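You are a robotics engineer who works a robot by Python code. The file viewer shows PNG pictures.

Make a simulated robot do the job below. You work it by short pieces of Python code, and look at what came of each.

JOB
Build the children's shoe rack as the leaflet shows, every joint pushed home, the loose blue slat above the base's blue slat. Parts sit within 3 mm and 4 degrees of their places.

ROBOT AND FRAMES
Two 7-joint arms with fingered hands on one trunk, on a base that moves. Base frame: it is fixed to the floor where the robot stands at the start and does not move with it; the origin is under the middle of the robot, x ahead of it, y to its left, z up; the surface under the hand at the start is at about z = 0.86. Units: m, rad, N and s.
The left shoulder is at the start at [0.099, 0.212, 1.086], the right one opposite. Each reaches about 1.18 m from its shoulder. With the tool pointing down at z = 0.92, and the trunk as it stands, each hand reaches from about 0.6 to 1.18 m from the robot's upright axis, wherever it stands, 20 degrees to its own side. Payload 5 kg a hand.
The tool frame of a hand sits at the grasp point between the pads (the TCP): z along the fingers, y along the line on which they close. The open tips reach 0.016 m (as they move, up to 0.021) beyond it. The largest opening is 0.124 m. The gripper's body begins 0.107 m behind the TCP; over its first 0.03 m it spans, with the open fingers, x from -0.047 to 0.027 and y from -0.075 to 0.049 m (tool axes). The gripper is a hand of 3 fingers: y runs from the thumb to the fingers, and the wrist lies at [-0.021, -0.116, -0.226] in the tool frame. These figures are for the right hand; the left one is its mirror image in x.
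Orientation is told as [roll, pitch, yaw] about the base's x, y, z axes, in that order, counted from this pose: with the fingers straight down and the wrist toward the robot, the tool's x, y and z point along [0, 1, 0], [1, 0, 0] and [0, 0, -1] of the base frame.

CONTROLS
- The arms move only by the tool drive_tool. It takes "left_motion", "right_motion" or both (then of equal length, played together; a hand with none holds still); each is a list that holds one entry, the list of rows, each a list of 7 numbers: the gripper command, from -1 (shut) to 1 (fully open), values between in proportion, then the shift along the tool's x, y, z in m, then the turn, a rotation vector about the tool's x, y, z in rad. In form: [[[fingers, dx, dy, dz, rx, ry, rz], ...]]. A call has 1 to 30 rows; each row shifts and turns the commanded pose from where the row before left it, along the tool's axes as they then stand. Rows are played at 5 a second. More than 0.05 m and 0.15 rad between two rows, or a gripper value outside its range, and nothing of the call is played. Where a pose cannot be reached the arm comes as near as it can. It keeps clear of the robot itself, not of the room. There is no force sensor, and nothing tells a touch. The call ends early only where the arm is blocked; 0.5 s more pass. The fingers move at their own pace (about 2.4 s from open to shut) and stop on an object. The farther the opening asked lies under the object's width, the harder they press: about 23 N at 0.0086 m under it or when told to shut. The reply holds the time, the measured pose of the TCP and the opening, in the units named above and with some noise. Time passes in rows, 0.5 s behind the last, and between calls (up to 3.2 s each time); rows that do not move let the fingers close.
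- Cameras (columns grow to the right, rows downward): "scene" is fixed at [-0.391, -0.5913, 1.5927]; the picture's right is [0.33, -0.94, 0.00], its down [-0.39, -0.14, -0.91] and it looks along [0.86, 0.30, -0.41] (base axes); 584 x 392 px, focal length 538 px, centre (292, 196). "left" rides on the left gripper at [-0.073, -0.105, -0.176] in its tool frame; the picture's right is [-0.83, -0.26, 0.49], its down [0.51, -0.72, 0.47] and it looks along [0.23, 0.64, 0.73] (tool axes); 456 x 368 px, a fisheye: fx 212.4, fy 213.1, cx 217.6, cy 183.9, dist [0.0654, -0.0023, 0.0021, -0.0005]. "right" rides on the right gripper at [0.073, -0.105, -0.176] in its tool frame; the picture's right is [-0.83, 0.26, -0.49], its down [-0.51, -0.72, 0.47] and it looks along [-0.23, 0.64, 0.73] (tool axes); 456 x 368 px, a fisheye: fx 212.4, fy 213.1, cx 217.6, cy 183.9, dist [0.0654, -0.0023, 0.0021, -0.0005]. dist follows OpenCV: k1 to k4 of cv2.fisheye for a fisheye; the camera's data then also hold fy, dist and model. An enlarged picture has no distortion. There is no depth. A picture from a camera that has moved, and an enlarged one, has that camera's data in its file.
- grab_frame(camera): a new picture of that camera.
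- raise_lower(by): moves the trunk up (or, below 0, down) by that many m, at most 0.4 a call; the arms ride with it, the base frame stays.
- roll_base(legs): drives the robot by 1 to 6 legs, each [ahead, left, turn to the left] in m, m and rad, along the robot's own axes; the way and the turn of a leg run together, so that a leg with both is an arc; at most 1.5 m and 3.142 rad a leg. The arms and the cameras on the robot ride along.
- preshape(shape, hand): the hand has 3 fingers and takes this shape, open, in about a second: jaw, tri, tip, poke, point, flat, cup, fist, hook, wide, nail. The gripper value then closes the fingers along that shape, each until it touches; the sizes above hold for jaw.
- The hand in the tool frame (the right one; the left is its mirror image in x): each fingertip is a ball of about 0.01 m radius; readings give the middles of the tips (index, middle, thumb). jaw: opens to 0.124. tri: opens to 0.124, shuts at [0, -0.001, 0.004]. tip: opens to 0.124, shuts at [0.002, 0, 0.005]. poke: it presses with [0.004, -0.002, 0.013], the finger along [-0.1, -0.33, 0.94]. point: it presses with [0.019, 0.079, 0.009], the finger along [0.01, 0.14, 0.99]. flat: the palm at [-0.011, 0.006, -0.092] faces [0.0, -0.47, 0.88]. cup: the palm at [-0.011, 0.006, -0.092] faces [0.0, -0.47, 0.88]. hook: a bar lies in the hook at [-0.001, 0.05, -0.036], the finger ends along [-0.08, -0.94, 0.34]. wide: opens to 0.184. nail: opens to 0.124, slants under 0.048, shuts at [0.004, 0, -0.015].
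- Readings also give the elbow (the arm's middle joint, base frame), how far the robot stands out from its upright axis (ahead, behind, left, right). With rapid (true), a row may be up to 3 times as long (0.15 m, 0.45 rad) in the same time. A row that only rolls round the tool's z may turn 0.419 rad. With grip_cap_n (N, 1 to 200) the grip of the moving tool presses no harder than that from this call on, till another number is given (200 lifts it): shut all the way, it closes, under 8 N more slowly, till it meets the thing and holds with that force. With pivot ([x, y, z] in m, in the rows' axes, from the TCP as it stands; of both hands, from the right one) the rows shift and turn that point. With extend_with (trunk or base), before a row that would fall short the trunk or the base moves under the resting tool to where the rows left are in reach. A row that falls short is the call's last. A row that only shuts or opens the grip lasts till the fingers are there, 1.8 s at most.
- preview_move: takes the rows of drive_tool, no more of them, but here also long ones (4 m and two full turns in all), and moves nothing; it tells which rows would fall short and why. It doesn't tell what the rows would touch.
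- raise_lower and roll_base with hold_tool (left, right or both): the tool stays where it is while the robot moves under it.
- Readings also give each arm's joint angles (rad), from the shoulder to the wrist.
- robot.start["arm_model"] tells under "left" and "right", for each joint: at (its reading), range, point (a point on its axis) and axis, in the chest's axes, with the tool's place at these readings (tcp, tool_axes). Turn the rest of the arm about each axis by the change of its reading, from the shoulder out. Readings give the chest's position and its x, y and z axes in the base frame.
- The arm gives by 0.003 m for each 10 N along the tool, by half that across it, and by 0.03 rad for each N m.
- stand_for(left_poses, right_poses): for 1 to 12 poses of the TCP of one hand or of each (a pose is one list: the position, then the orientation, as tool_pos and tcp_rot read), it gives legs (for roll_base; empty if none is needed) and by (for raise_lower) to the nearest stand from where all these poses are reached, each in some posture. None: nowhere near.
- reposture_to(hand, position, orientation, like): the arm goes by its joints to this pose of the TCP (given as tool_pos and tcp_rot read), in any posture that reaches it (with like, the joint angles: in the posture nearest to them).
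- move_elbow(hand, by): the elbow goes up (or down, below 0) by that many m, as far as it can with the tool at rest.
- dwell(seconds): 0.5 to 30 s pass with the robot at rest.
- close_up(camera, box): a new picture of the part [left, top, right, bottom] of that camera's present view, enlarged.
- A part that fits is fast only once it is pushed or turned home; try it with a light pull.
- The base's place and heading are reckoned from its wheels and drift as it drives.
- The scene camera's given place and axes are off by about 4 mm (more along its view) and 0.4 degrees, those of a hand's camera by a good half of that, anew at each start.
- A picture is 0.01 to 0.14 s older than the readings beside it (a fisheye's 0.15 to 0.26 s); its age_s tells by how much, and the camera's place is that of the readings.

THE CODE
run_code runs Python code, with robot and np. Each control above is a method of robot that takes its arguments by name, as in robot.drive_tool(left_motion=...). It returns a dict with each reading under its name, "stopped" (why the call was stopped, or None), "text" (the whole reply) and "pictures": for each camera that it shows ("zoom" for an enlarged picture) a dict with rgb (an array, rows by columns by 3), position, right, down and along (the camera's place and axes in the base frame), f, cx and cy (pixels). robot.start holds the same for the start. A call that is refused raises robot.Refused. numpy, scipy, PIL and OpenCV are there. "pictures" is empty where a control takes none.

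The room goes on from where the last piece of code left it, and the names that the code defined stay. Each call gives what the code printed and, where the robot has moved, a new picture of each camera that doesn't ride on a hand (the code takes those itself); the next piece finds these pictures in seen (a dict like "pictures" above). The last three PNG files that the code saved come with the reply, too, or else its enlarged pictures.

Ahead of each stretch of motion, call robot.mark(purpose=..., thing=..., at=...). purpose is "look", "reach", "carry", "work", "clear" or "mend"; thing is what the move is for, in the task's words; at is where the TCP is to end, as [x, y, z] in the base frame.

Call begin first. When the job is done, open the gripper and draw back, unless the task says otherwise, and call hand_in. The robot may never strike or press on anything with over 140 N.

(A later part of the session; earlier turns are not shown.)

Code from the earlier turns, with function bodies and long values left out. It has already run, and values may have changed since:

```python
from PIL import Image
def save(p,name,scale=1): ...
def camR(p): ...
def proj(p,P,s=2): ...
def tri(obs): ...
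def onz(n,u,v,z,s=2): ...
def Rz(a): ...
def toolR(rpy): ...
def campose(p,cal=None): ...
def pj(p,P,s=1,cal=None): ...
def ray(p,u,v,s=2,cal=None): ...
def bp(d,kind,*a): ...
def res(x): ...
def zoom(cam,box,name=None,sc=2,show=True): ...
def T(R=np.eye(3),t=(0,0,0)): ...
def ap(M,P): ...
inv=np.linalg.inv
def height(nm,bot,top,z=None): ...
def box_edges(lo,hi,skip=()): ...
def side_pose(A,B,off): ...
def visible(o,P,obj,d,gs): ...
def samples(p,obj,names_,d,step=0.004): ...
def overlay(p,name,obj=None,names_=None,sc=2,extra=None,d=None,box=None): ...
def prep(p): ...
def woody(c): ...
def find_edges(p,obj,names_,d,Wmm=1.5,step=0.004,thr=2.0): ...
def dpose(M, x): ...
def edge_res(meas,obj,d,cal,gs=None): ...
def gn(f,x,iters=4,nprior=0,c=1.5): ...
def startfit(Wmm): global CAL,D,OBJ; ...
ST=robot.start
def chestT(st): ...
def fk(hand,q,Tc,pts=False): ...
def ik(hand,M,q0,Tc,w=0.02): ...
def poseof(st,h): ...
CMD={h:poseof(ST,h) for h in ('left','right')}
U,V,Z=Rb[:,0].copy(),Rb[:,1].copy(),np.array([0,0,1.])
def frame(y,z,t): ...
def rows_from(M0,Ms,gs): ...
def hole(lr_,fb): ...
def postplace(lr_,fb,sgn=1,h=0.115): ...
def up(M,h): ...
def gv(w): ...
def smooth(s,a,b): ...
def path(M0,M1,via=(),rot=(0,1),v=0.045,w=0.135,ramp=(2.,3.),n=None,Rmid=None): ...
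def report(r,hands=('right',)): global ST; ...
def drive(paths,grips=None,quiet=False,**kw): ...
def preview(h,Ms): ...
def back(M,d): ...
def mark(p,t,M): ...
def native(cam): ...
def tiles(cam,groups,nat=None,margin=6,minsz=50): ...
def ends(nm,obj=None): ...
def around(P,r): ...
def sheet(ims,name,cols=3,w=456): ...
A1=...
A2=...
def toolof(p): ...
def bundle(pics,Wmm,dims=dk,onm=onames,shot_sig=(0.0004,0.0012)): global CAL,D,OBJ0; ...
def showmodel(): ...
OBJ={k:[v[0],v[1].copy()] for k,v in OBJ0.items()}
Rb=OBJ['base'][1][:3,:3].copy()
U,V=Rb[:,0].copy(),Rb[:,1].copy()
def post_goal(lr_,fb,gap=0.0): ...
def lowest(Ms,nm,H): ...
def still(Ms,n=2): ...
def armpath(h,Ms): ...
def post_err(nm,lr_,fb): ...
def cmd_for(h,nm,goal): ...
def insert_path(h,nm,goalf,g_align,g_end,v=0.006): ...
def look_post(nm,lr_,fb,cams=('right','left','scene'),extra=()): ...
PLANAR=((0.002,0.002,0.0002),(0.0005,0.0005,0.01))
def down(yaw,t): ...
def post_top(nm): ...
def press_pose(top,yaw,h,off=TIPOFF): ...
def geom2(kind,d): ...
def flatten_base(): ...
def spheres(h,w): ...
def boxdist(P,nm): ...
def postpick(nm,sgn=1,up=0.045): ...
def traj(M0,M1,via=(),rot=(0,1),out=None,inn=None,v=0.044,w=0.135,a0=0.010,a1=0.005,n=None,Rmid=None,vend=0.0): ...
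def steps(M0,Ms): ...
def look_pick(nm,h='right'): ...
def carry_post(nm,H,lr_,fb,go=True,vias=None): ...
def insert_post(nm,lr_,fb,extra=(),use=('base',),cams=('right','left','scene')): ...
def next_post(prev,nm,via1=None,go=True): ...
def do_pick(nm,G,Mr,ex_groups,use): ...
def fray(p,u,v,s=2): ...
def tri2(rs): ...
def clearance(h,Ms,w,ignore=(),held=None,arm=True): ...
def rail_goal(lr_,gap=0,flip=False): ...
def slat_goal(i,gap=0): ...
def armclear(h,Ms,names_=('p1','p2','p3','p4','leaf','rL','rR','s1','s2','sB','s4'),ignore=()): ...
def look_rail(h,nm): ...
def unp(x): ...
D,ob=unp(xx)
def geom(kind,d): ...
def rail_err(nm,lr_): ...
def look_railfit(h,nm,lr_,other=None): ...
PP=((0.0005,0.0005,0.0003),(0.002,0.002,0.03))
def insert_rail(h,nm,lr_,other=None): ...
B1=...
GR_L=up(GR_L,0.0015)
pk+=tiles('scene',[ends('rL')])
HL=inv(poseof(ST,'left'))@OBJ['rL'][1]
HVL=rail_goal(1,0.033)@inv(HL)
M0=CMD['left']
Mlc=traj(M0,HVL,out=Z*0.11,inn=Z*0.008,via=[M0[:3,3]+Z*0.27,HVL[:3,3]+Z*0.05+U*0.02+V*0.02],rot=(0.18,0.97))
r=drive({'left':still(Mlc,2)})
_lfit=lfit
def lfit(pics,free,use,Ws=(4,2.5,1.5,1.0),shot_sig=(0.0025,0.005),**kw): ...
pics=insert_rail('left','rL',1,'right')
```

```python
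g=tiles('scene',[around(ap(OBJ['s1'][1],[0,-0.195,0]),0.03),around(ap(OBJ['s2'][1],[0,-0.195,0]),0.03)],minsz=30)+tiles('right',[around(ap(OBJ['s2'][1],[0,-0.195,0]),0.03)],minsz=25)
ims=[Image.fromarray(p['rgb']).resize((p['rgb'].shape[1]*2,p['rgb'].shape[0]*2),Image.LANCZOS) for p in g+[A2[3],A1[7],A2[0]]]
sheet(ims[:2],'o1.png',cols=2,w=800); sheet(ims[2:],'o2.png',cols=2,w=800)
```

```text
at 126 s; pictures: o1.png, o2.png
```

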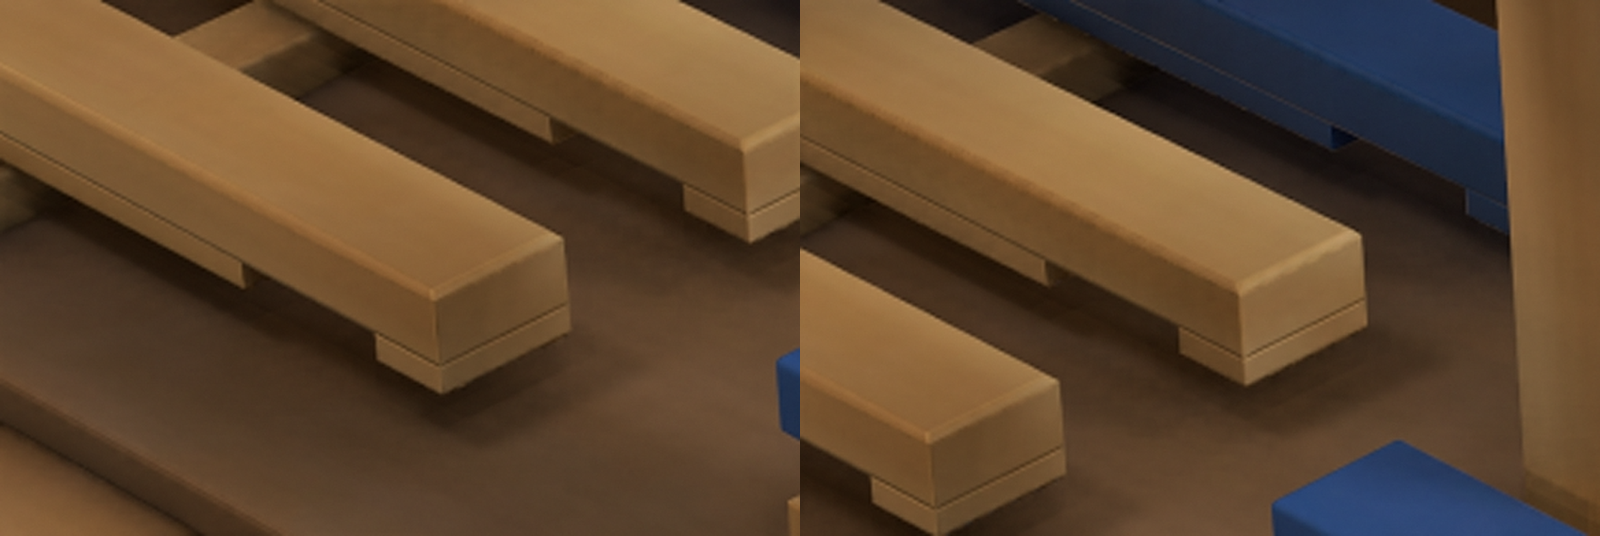

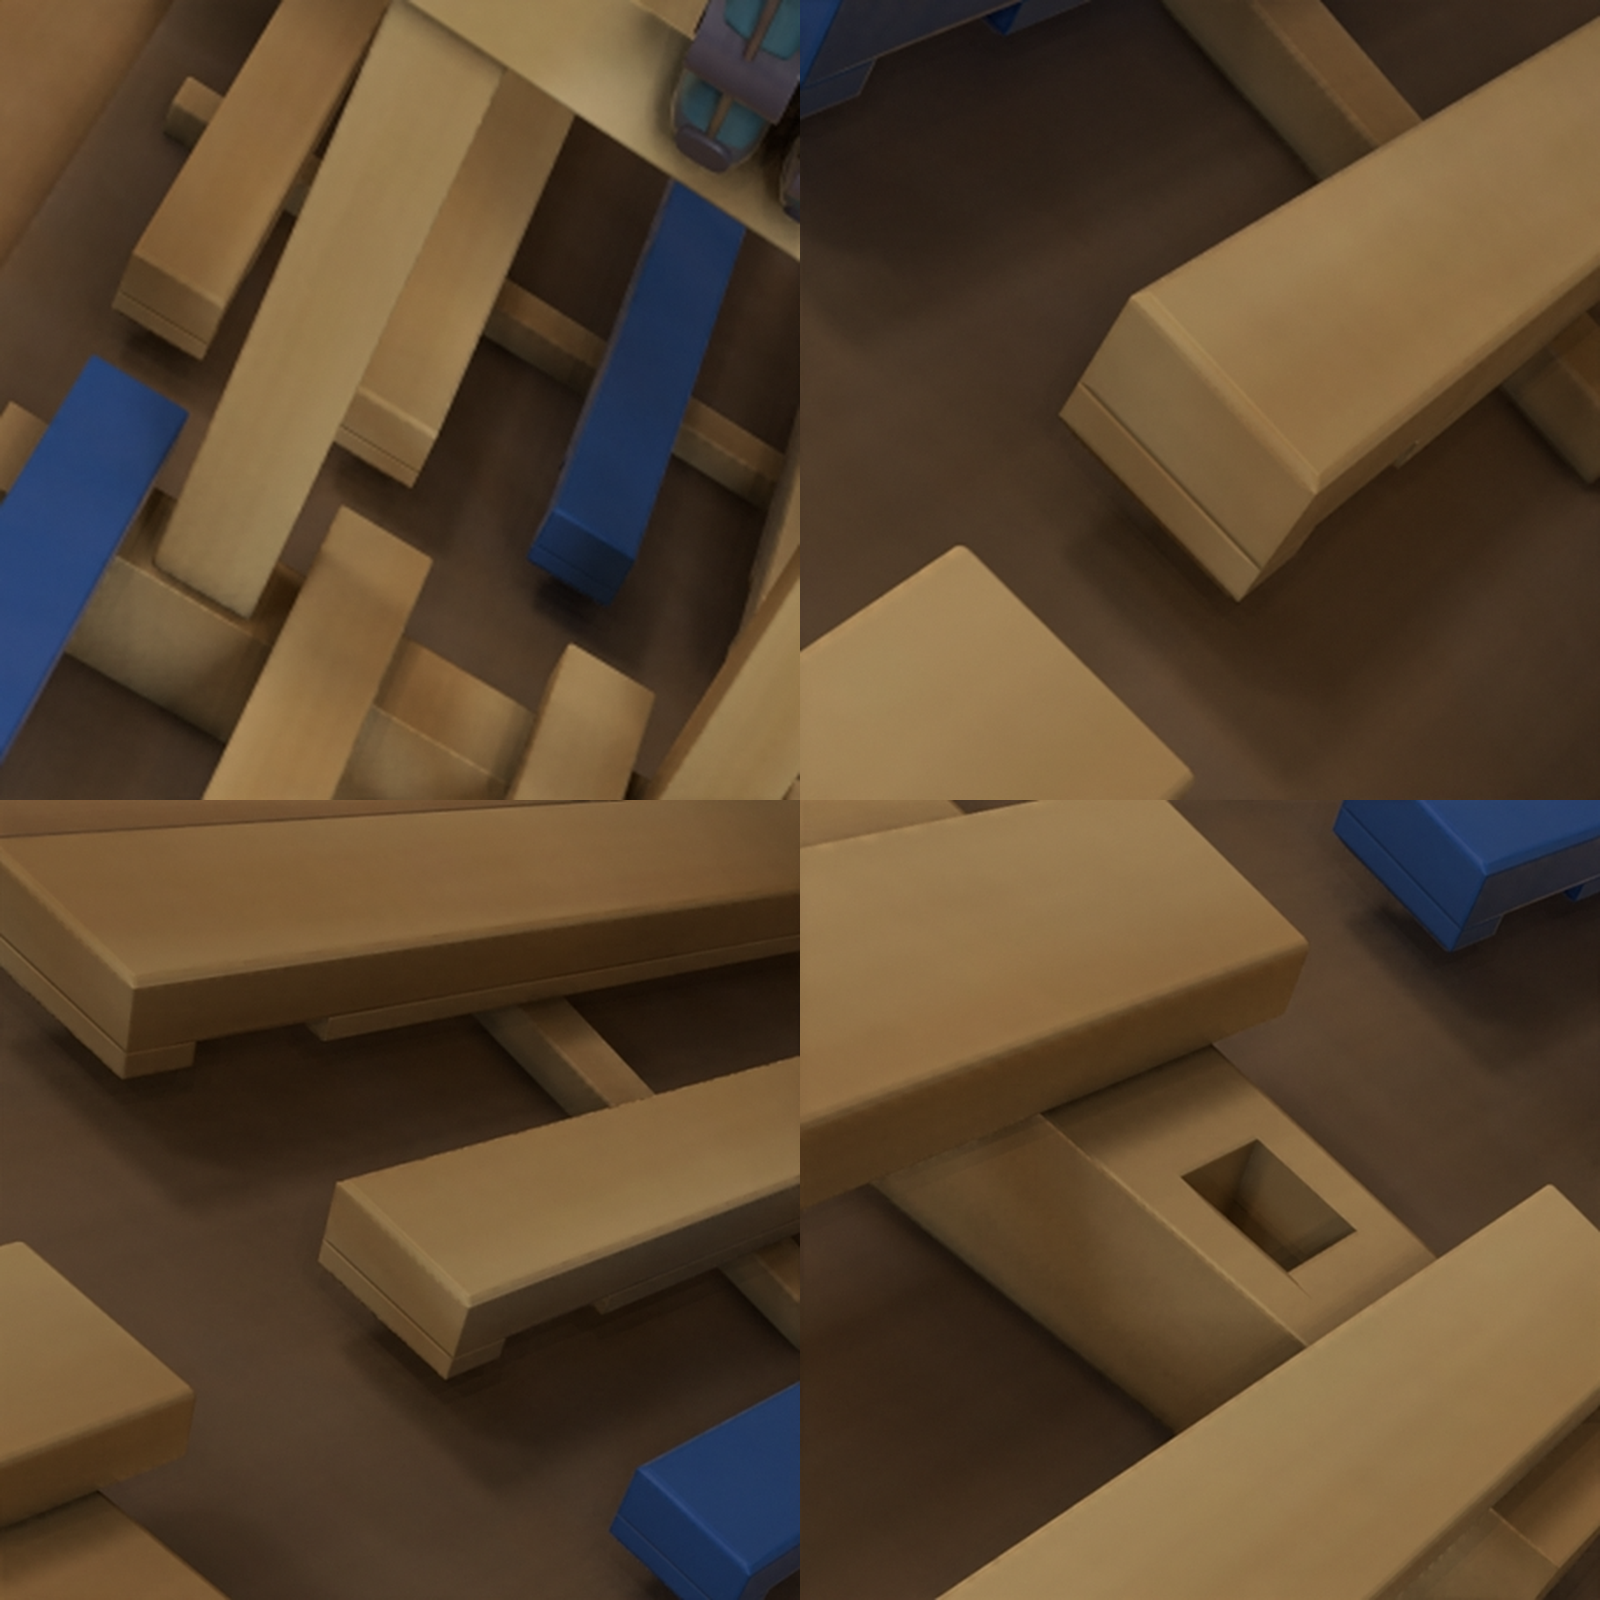

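```python
WS=0.039
def slatpick(nm):
    M=OBJ[nm][1]; yaw=np.degrees(np.arctan2(M[1,0],M[0,0])); t=M[:3,3].copy(); t[2]=0.8945
    return down(yaw,t+V*0.001)@T(t=[-0.002,0.0028,0])
def plan_slat_pick(nm,rot=(0.05,0.8),lift=0.05):
    G=slatpick(nm); M0=CMD['left']; P0=M0[:3,3]
    Ms=traj(M0,G,out=Z*0.025,inn=Z*0.04,via=[P0+Z*(0.025+lift),G[:3,3]*[1,1,0]+Z*(P0[2]+lift+0.02)],rot=rot)
    steps(M0,Ms); clearance('left',Ms,WS,arm=False); armclear('left',Ms); preview('left',Ms); return G,Ms
G,Ms=plan_slat_pick('s4')
```

```text
23 [0.005 0.012 0.019 0.022 0.021 0.021 0.021 0.022 0.022 0.023 0.024 0.026 0.029 0.034 0.039 0.035 0.031 0.026 0.021 0.017 0.012 0.008 0.003]
left clear {'p1': (0.0378, 0, 0), 'p2': (0.0305, 0, 1), 'rL': (-0.0002, 0, 2), 'sB': (0.004, 22, 5), 's4': (0.0018, 22, 2)} ik None
left arm clear {}
left 23 ['every row is in reach', 'left fingertips at the last pose, as now bent (base frame): [[0.92, 0.161, 0.889], [0.931, 0.182, 0.889], [0.882, 0.184, 0.89]]']
at 126 s; pictures: scene
```

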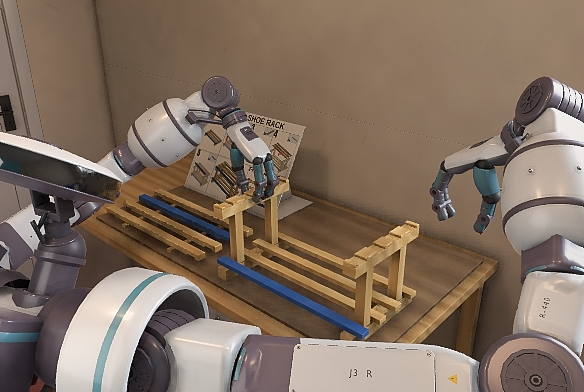

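```python
def look_slat(nm,h='left'):
    M=OBJ[nm][1]; return [around(ap(M,[0,y,0]),0.035) for y in (-0.19,-0.10,0.19)]
def do_slat_pick(nm,G,Ms,thing,wopen,prev):
    mark('clear',prev,CMD['left'])
    drive({'left':[CMD['left']]},{'left':gv(wopen)},quiet=True)
    mark('reach',thing,G)
    r=drive({'left':Ms},{'left':[gv(wopen)]*4+[gv(WS)]})
    r=drive({'left':[G]},{'left':-1}); print(r['left_fingertips'])
    M=OBJ[nm][1]; oth=[n for n in ('s1','s2','sB','s4') if n!=nm and OBJ[n][1][2,3]<0.95]
    pk=tiles('left',look_slat(nm)+[around(hole(1,0),0.07)])+tiles('scene',[around(ap(M,[0,y,0]),0.06) for y in (-0.19,0.19)],minsz=66)
    lfit(pk,{nm:((0.003,0.002,0.001),(0.004,0.03,0.03))},['base']+oth,Ws=(5,4,3,2,1.3,1))
    H=inv(poseof(ST,'left'))@OBJ[nm][1]; print(H)
    sheet([overlay(p,None) for p in pk],'o1.png',cols=3); return H,pk
def slat_goal(i,gap=0):
    P=[]
    for n in ('rL','rR'):
        M=OBJ[n][1]; s=np.sign(M[:3,0]@U); P.append(ap(M,[s*(i-1.5)*D['p'],0,D['h2']]))
    y=P[0]-P[1]; y/=np.linalg.norm(y); x=np.cross(y,Z); x/=np.linalg.norm(x)
    return T(np.c_[x,y,np.cross(x,y)],(P[0]+P[1])/2+Z*gap)
def plan_slat_carry(nm,H,i):
    HV=slat_goal(i,0.016)@inv(H); M0=CMD['left']; P0=M0[:3,3]; P1=HV[:3,3]
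    Ms=traj(M0,HV,out=Z*0.10,inn=Z*0.012,via=[P0*[1,1,0]+Z*1.15,P0*[1,1,0]+Z*1.17,P1*[1,1,0]+Z*1.14+V*0.05,P1*[1,1,0]+Z*1.125])
    steps(M0,Ms); clearance('left',Ms[3:-4],0.024,held=(nm,H),arm=False); armclear('left',Ms); preview('left',Ms); return HV,Ms
HS,pk=do_slat_pick('s4',G,Ms,'slat',0.052,'rail')
HV,Ms=plan_slat_carry('s4',HS,3)
```

```text
left t 132.4 pos [0.9044 0.1747 0.8934] err UVZ mm [-0.8 -1.5 -1.1] rot UVZ [-0.001  -0.004  -0.0039] w 0.04 q [1.943, 0.724, -1.11, 1.548, 1.136, -1.237, 0.368] elb [0.4697, 0.5042, 1.003]
left t 134.1 pos [0.9044 0.1746 0.8935] err UVZ mm [-0.8 -1.6 -1. ] rot UVZ [-0.001  -0.004  -0.0039] w 0.0196 q [1.943, 0.724, -1.11, 1.548, 1.136, -1.237, 0.368] elb [0.4697, 0.5042, 1.003]
[[-0.008, 0.0167, 0.004], [0.0152, 0.0179, 0.0037], [0.0, -0.0207, 0.003]]
n 947 med 0.45
  s4 moved UVZ [-1.23 -1.84  1.23] turn [-0.0011  0.0019  0.0029] sd [0.34 0.23 0.19] [0.0015 0.0037 0.0006] pts 314
  shot 84 left [-1.77 -1.53  0.22] [-0.0042  0.0002  0.006 ]
[[ 0.0068  1.      0.0001  0.0007]
 [ 1.     -0.0068  0.0059 -0.0033]
 [ 0.0059  0.0001 -1.      0.007 ]
 [ 0.      0.      0.      1.    ]]
24 [0.006 0.014 0.021 0.029 0.036 0.042 0.042 0.042 0.043 0.043 0.043 0.043 0.043 0.043 0.043 0.041 0.036 0.031 0.026 0.022 0.017 0.012 0.008 0.003]
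left clear {'rL': (0.0346, 16, 'held'), 'rR': (0.0346, 16, 'held'), 'p2': (0.0478, 16, 'held'), 'p4': (0.0479, 16, 'held')} ik None
left arm clear {}
left 24 ['every row is in reach', 'left fingertips at the last pose, as now bent (base frame): [[0.74, -0.316, 1.082], [0.75, -0.296, 1.082], [0.708, -0.294, 1.083]]']
at 134 s; pictures: scene, o1.png
```

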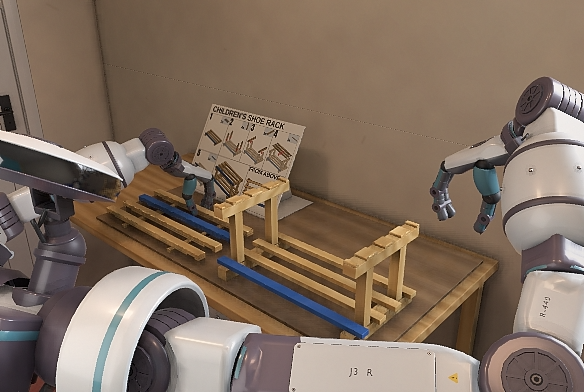

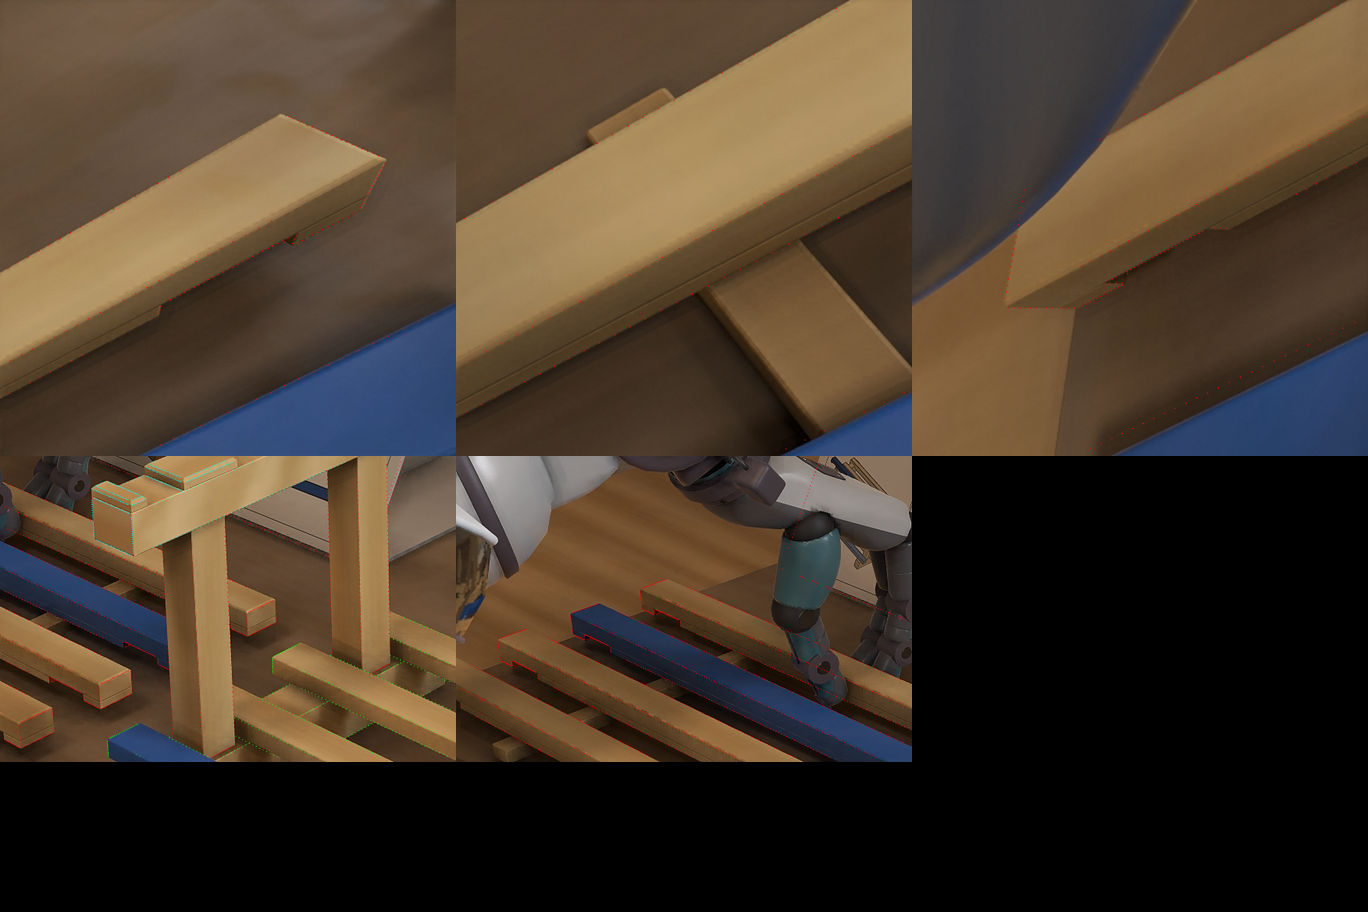

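```python
def plan_slat_carry(nm,H,i):
    HV=slat_goal(i,0.019)@inv(H); M0=CMD['left']; P0=M0[:3,3]; P1=HV[:3,3]
    Ms=traj(M0,HV,out=Z*0.10,inn=Z*0.010,via=[P0*[1,1,0]+Z*1.15,P0*[1,1,0]+Z*1.17,P1*[1,1,0]+Z*1.14+V*0.05,P1*[1,1,0]+Z*1.125])
    steps(M0,Ms); clearance('left',Ms[3:-4],0.024,held=(nm,H),arm=False); armclear('left',Ms); return HV,Ms
def slat_err(nm,i):
    M=OBJ[nm][1]; o=[]
    for n,s_ in (('rL',1),('rR',-1)):
        R_=OBJ[n][1]; s=np.sign(R_[:3,0]@U); e=Rb.T@(ap(M,[0,s_*D['Lr']/2,0])-ap(R_,[s*(i-1.5)*D['p'],0,D['h2']]))*1000; o.append(e); print(nm,'at',n,'UVZ mm',e.round(2))
    print('  roll deg',np.degrees(-M[2,0]).round(2)); return np.array(o)
def look_slatfit(nm,i):
    M=OBJ[nm][1]; G=slat_goal(i); B=OBJ['base'][1]; cm=lambda y,r:np.r_[around(ap(M,[0,y,0]),r),around(ap(G,[0,y,0]),r)]
    rails=[ap(OBJ[n][1],[x,0,0.02]) for n in ('rL','rR') for x in (-0.07,0.07)]
    pics=tiles('left',[cm(-0.19,0.035),cm(0.19,0.035),cm(-0.09,0.035)]+[around(p,0.05) for p in rails])
    pics+=tiles('scene',[cm(-0.19,0.03),cm(0.19,0.03)]+[around(p,0.06) for p in rails[::2]],minsz=66)
    pics+=tiles('right',[cm(-0.19,0.04),cm(0.19,0.04)]+[around(p,0.05) for p in rails[2:]])
    return pics
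RP=((0.0015,0.0015,0.0005),(0.004,0.002,0.005))
def fit_slat(nm,i,pics,Ws=(5,3,2,1.3,1),placed=()):
    lfit(pics,{nm:(0.003,(0.02,0.03,0.02)),'rL':RP,'rR':RP},['base'],Ws=Ws); e=slat_err(nm,i)
    sheet([overlay(p,None) for p in pics],'o1.png',cols=4,w=400); return e
HV,Ms=plan_slat_carry('s4',HS,3)
mark('carry','slat',up(HV,-0.019))
r=drive({'left':still(Ms,2)})
OBJ['s4'][1]=poseof(ST,'left')@HS
pics=look_slatfit('s4',3); e=fit_slat('s4',3,pics)
```

```text
24 [0.006 0.013 0.021 0.029 0.036 0.042 0.042 0.042 0.043 0.043 0.043 0.043 0.043 0.043 0.043 0.04  0.036 0.031 0.026 0.022 0.017 0.012 0.007 0.003]
left clear {'rL': (0.0358, 16, 'held'), 'rR': (0.0357, 16, 'held'), 'p2': (0.0489, 16, 'held'), 'p4': (0.049, 16, 'held')} ik None
left arm clear {}
left t 139.3 pos [ 0.7278 -0.3032  1.0871] err UVZ mm [ 0.7 -1.  -2.3] rot UVZ [-0.0046 -0.0001  0.0053] w 0.019 q [2.307, -0.01, -1.213, 1.477, 1.072, -1.606, 1.007] elb [0.5736, 0.1735, 1.1513]
n 3415 med 0.8
  s4 moved UVZ [ 0.96  0.86 -0.42] turn [ 0.0041 -0.0208  0.0072] sd [0.14 0.08 0.08] [0.0014 0.0035 0.0004] pts 428
  rL moved UVZ [ 0.09 -0.03  0.14] turn [-0.002   0.0018  0.0017] sd [0.17 0.11 0.09] [0.0016 0.0007 0.0009] pts 913
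  rR moved UVZ [ 1.25  0.51 -0.76] turn [ 0.0029  0.0003 -0.0016] sd [0.11 0.05 0.06] [0.0013 0.0006 0.0005] pts 1356
  shot 86 left [ 0.46  0.21 -0.68] [-0.003  -0.0024  0.0011]
  shot 88 right [ 2.19 -1.95  1.08] [0.0008 0.0034 0.002 ]
s4 at rL UVZ mm [-0.83 -0.68 16.15]
s4 at rR UVZ mm [ 2.76 -0.14 17.12]
  roll deg -1.2
at 139 s; pictures: scene, o1.png
```

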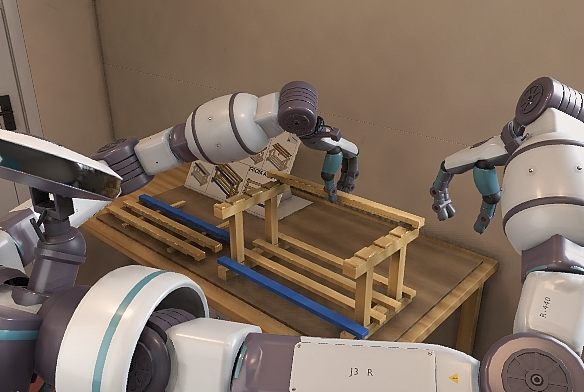

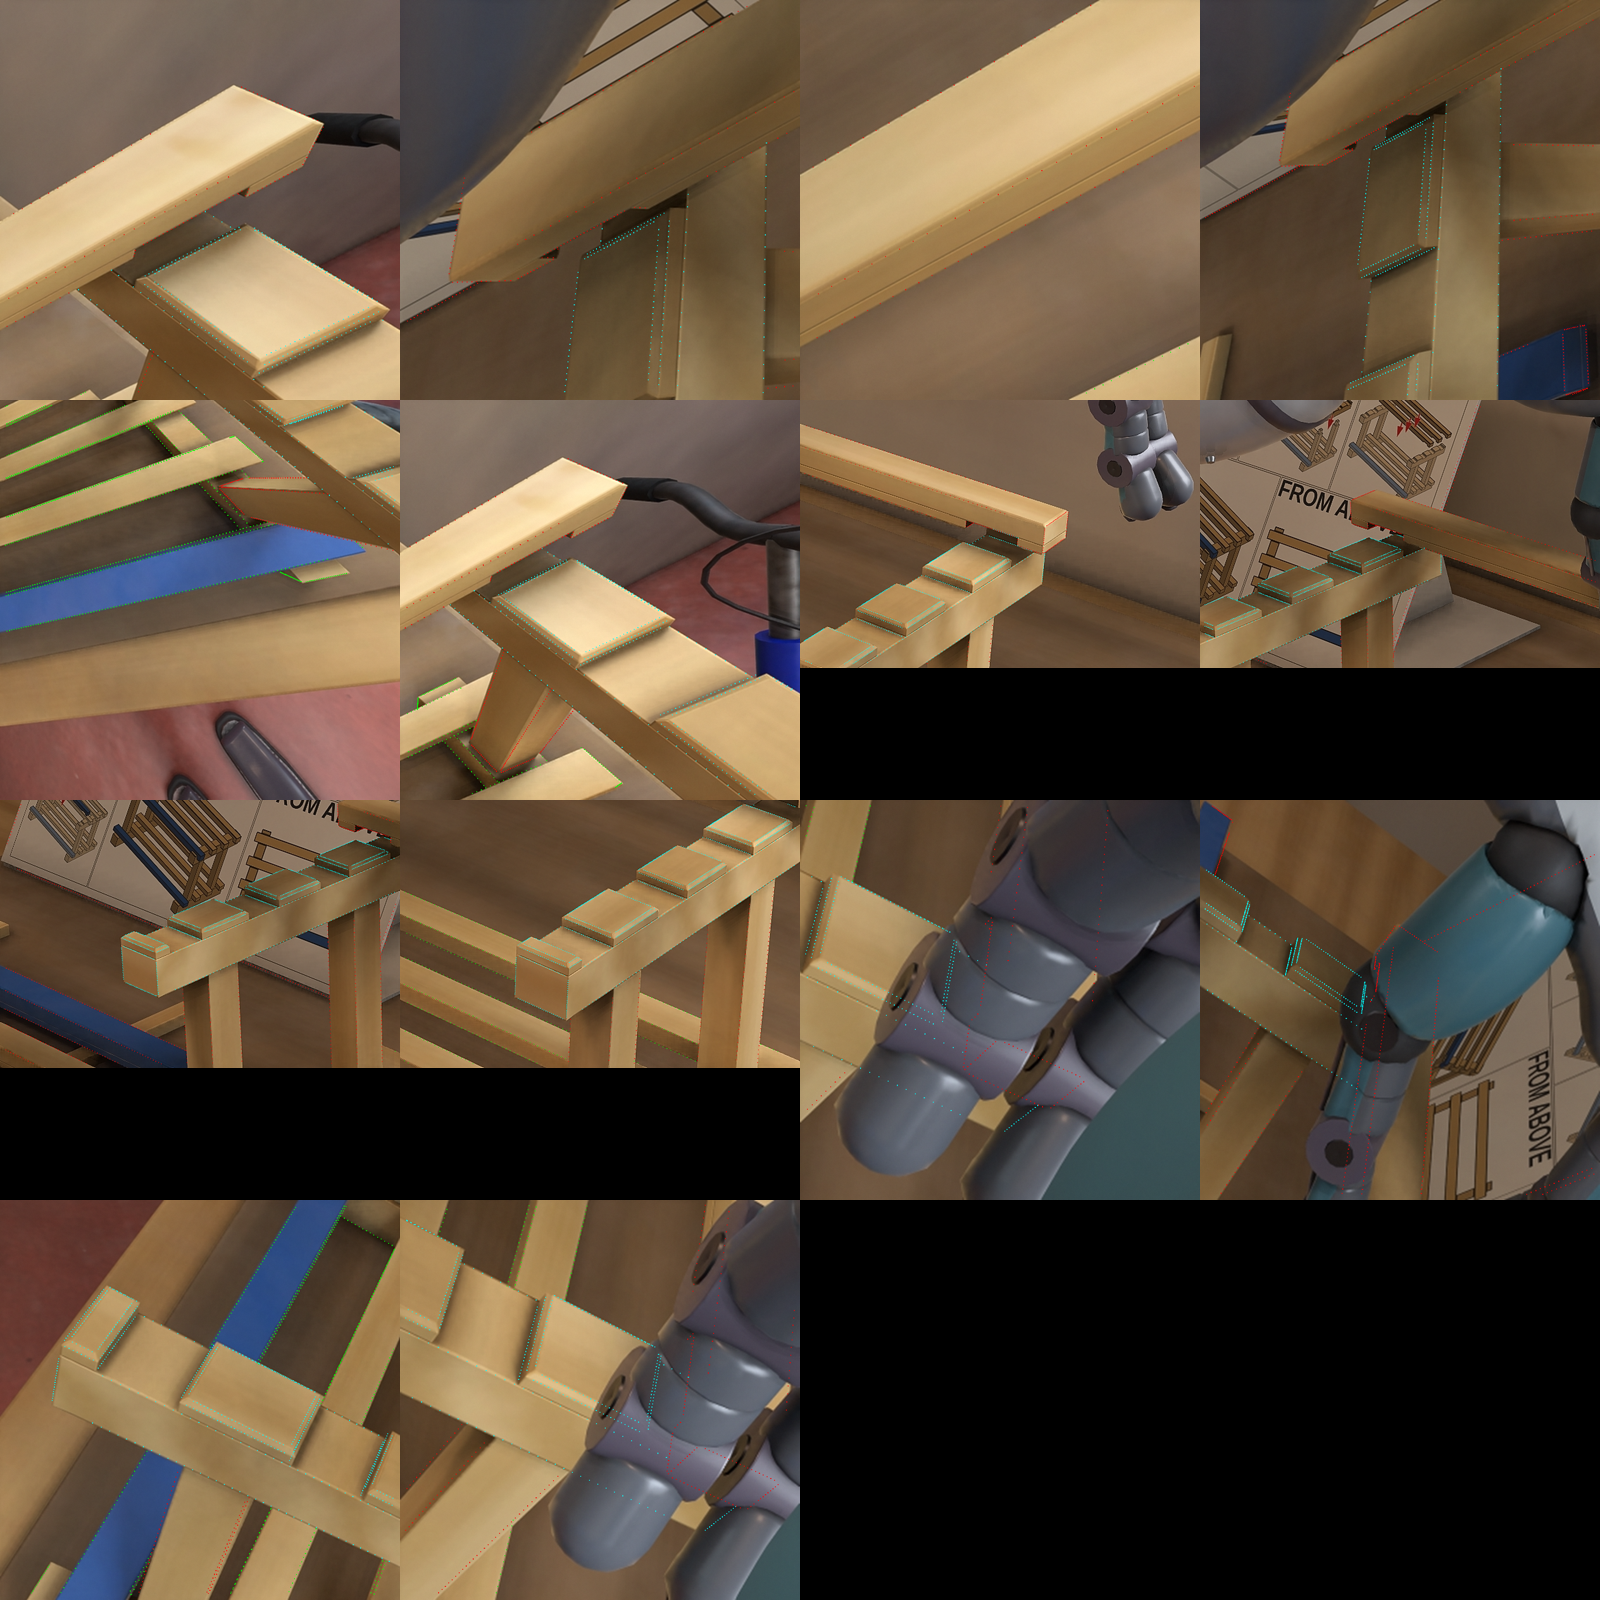

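```python
def align_slat(nm,i,gap=0.0085):
    A=cmd_for('left',nm,slat_goal(i,gap)); Hc=inv(CMD['left'])@OBJ[nm][1]
    mark('carry','slat' if nm!='sB' else 'blue slat',up(A,-gap))
    r=drive({'left':still(path(CMD['left'],A,v=0.004,ramp=(1,1)),1)})
    OBJ[nm][1]=CMD['left']@Hc
    pics=look_slatfit(nm,i); return fit_slat(nm,i,pics,Ws=(3,2,1.3,1))
e=align_slat('s4',3)
```

```text
left t 140.5 pos [ 0.7261 -0.3008  1.0817] err UVZ mm [-1.   0.2  0.4] rot UVZ [ 0.0022 -0.0032  0.0037] w 0.019 q [2.32, -0.009, -1.227, 1.47, 1.098, -1.6, 0.997] elb [0.5751, 0.1748, 1.1547]
n 3438 med 0.84
  s4 moved UVZ [-0.36  1.16  1.11] turn [ 0.0042  0.0006 -0.0002] sd [0.13 0.08 0.08] [0.0014 0.0035 0.0004] pts 443
  rL moved UVZ [-0.73 -0.79  0.46] turn [-0.0012  0.0005  0.0011] sd [0.17 0.11 0.09] [0.0016 0.0007 0.0009] pts 931
  rR moved UVZ [-0.27 -0.1   0.11] turn [0.0004 0.0008 0.0009] sd [0.11 0.05 0.06] [0.0013 0.0006 0.0005] pts 1322
  shot 89 left [-0.81  0.02 -1.03] [-0.0022 -0.0052  0.0004]
  shot 91 right [ 0.27 -0.89 -2.83] [ 0.0033 -0.0011 -0.0001]
s4 at rL UVZ mm [ 0.4   1.55 10.  ]
s4 at rR UVZ mm [-0.15  1.45  8.77]
  roll deg 0.03
at 141 s; pictures: scene, o1.png
```

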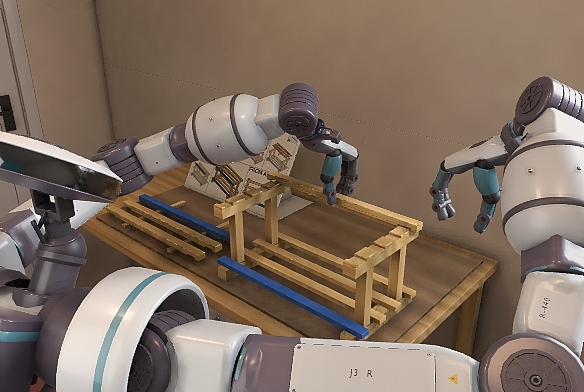

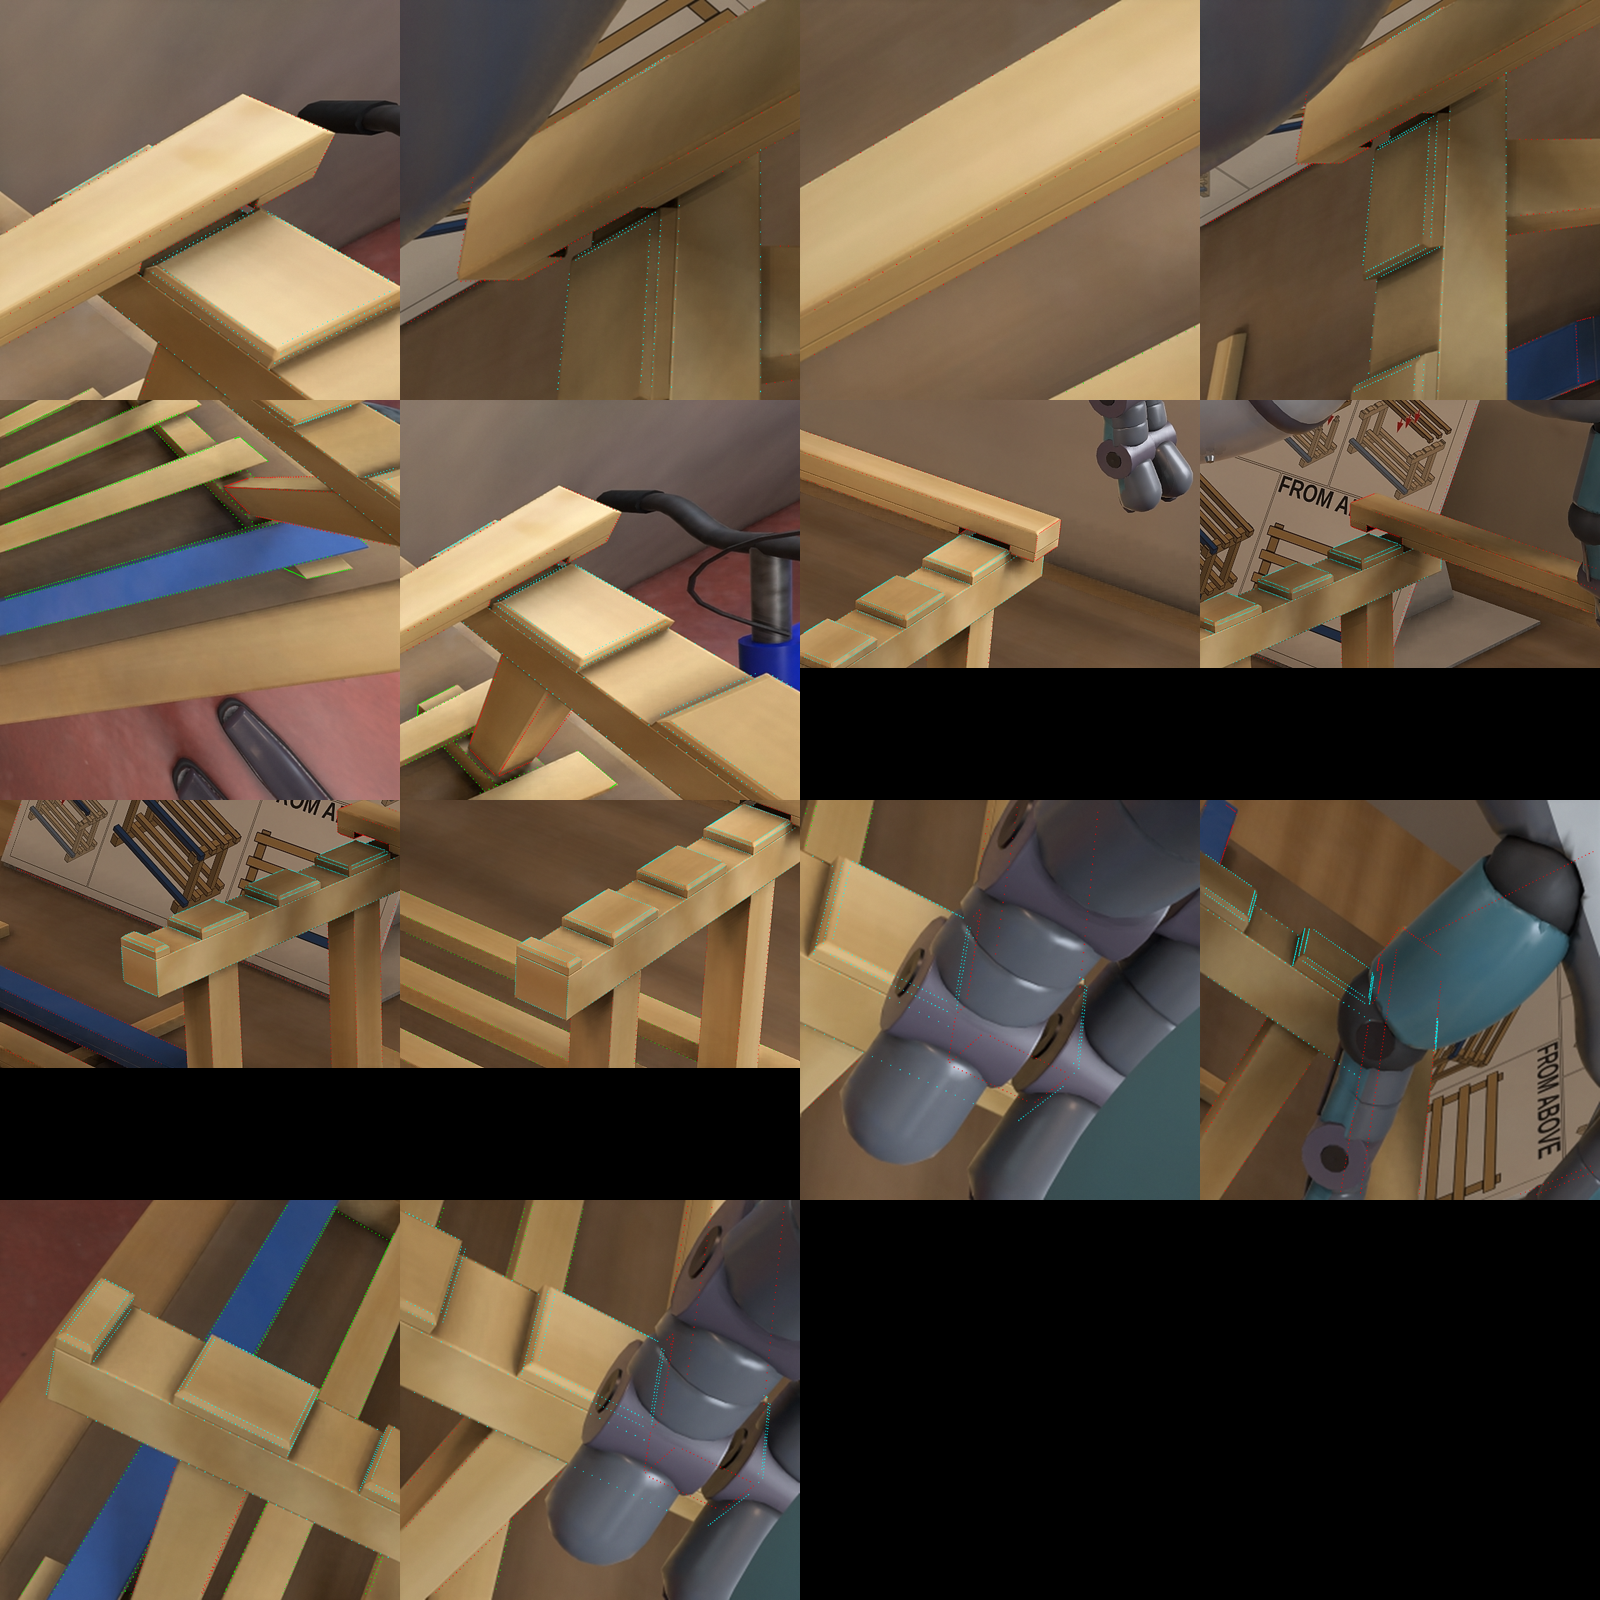

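```python
def seat_slat(nm,i,e,over=0.0015,k=0.85):
    m=e.mean(0)/1000; yaw=(e[1,0]-e[0,0])/1000/D['Lr']
    A=CMD['left'].copy(); c=OBJ[nm][1][:3,3]; A=T(t=c)@T(Rz(-k*yaw))@T(t=-c)@A; A[:3,3]-=k*(U*m[0]+V*m[1])
    B=up(A,-m[2]-over); A=up(A,-0.0012)
    mark('work','slat' if nm!='sB' else 'blue slat',B); Hc=inv(CMD['left'])@OBJ[nm][1]
    r=drive({'left':still([A]+path(A,B,v=0.003,ramp=(1.5,1)),1)})
    OBJ[nm][1]=slat_goal(i,0.001)
    pics=look_slatfit(nm,i); return fit_slat(nm,i,pics,Ws=(4,3,2,1.3,1))
e=seat_slat('s4',3,e)
```

```text
left t 142.0 pos [ 0.7265 -0.303   1.0715] err UVZ mm [ 0.3 -0.4  1.1] rot UVZ [ 0.0002 -0.0051  0.0025] w 0.0194 q [2.307, -0.009, -1.234, 1.478, 1.086, -1.595, 1.005] elb [0.5758, 0.174, 1.1488]
n 3449 med 0.86
  s4 moved UVZ [ 1.08 -0.17 -0.98] turn [-0.0016  0.0139 -0.0019] sd [0.13 0.08 0.08] [0.0015 0.0037 0.0004] pts 348
  rL moved UVZ [ 1.23  0.96 -0.64] turn [-0.      0.0002 -0.0128] sd [0.17 0.12 0.09] [0.0016 0.0007 0.001 ] pts 956
  rR moved UVZ [0.16 0.05 0.41] turn [ 0.0014  0.0065 -0.0006] sd [0.12 0.05 0.07] [0.0013 0.0006 0.0005] pts 1368
  shot 92 left [ 0.87 -0.12 -0.04] [-0.0006  0.0005  0.0011]
  shot 94 right [ 2.36 -1.97  1.73] [0.0006 0.0055 0.0003]
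s4 at rL UVZ mm [0.22 0.1  0.35]
s4 at rR UVZ mm [ 0.41 -0.18  0.52]
  roll deg 0.8
at 142 s; pictures: scene, o1.png
```

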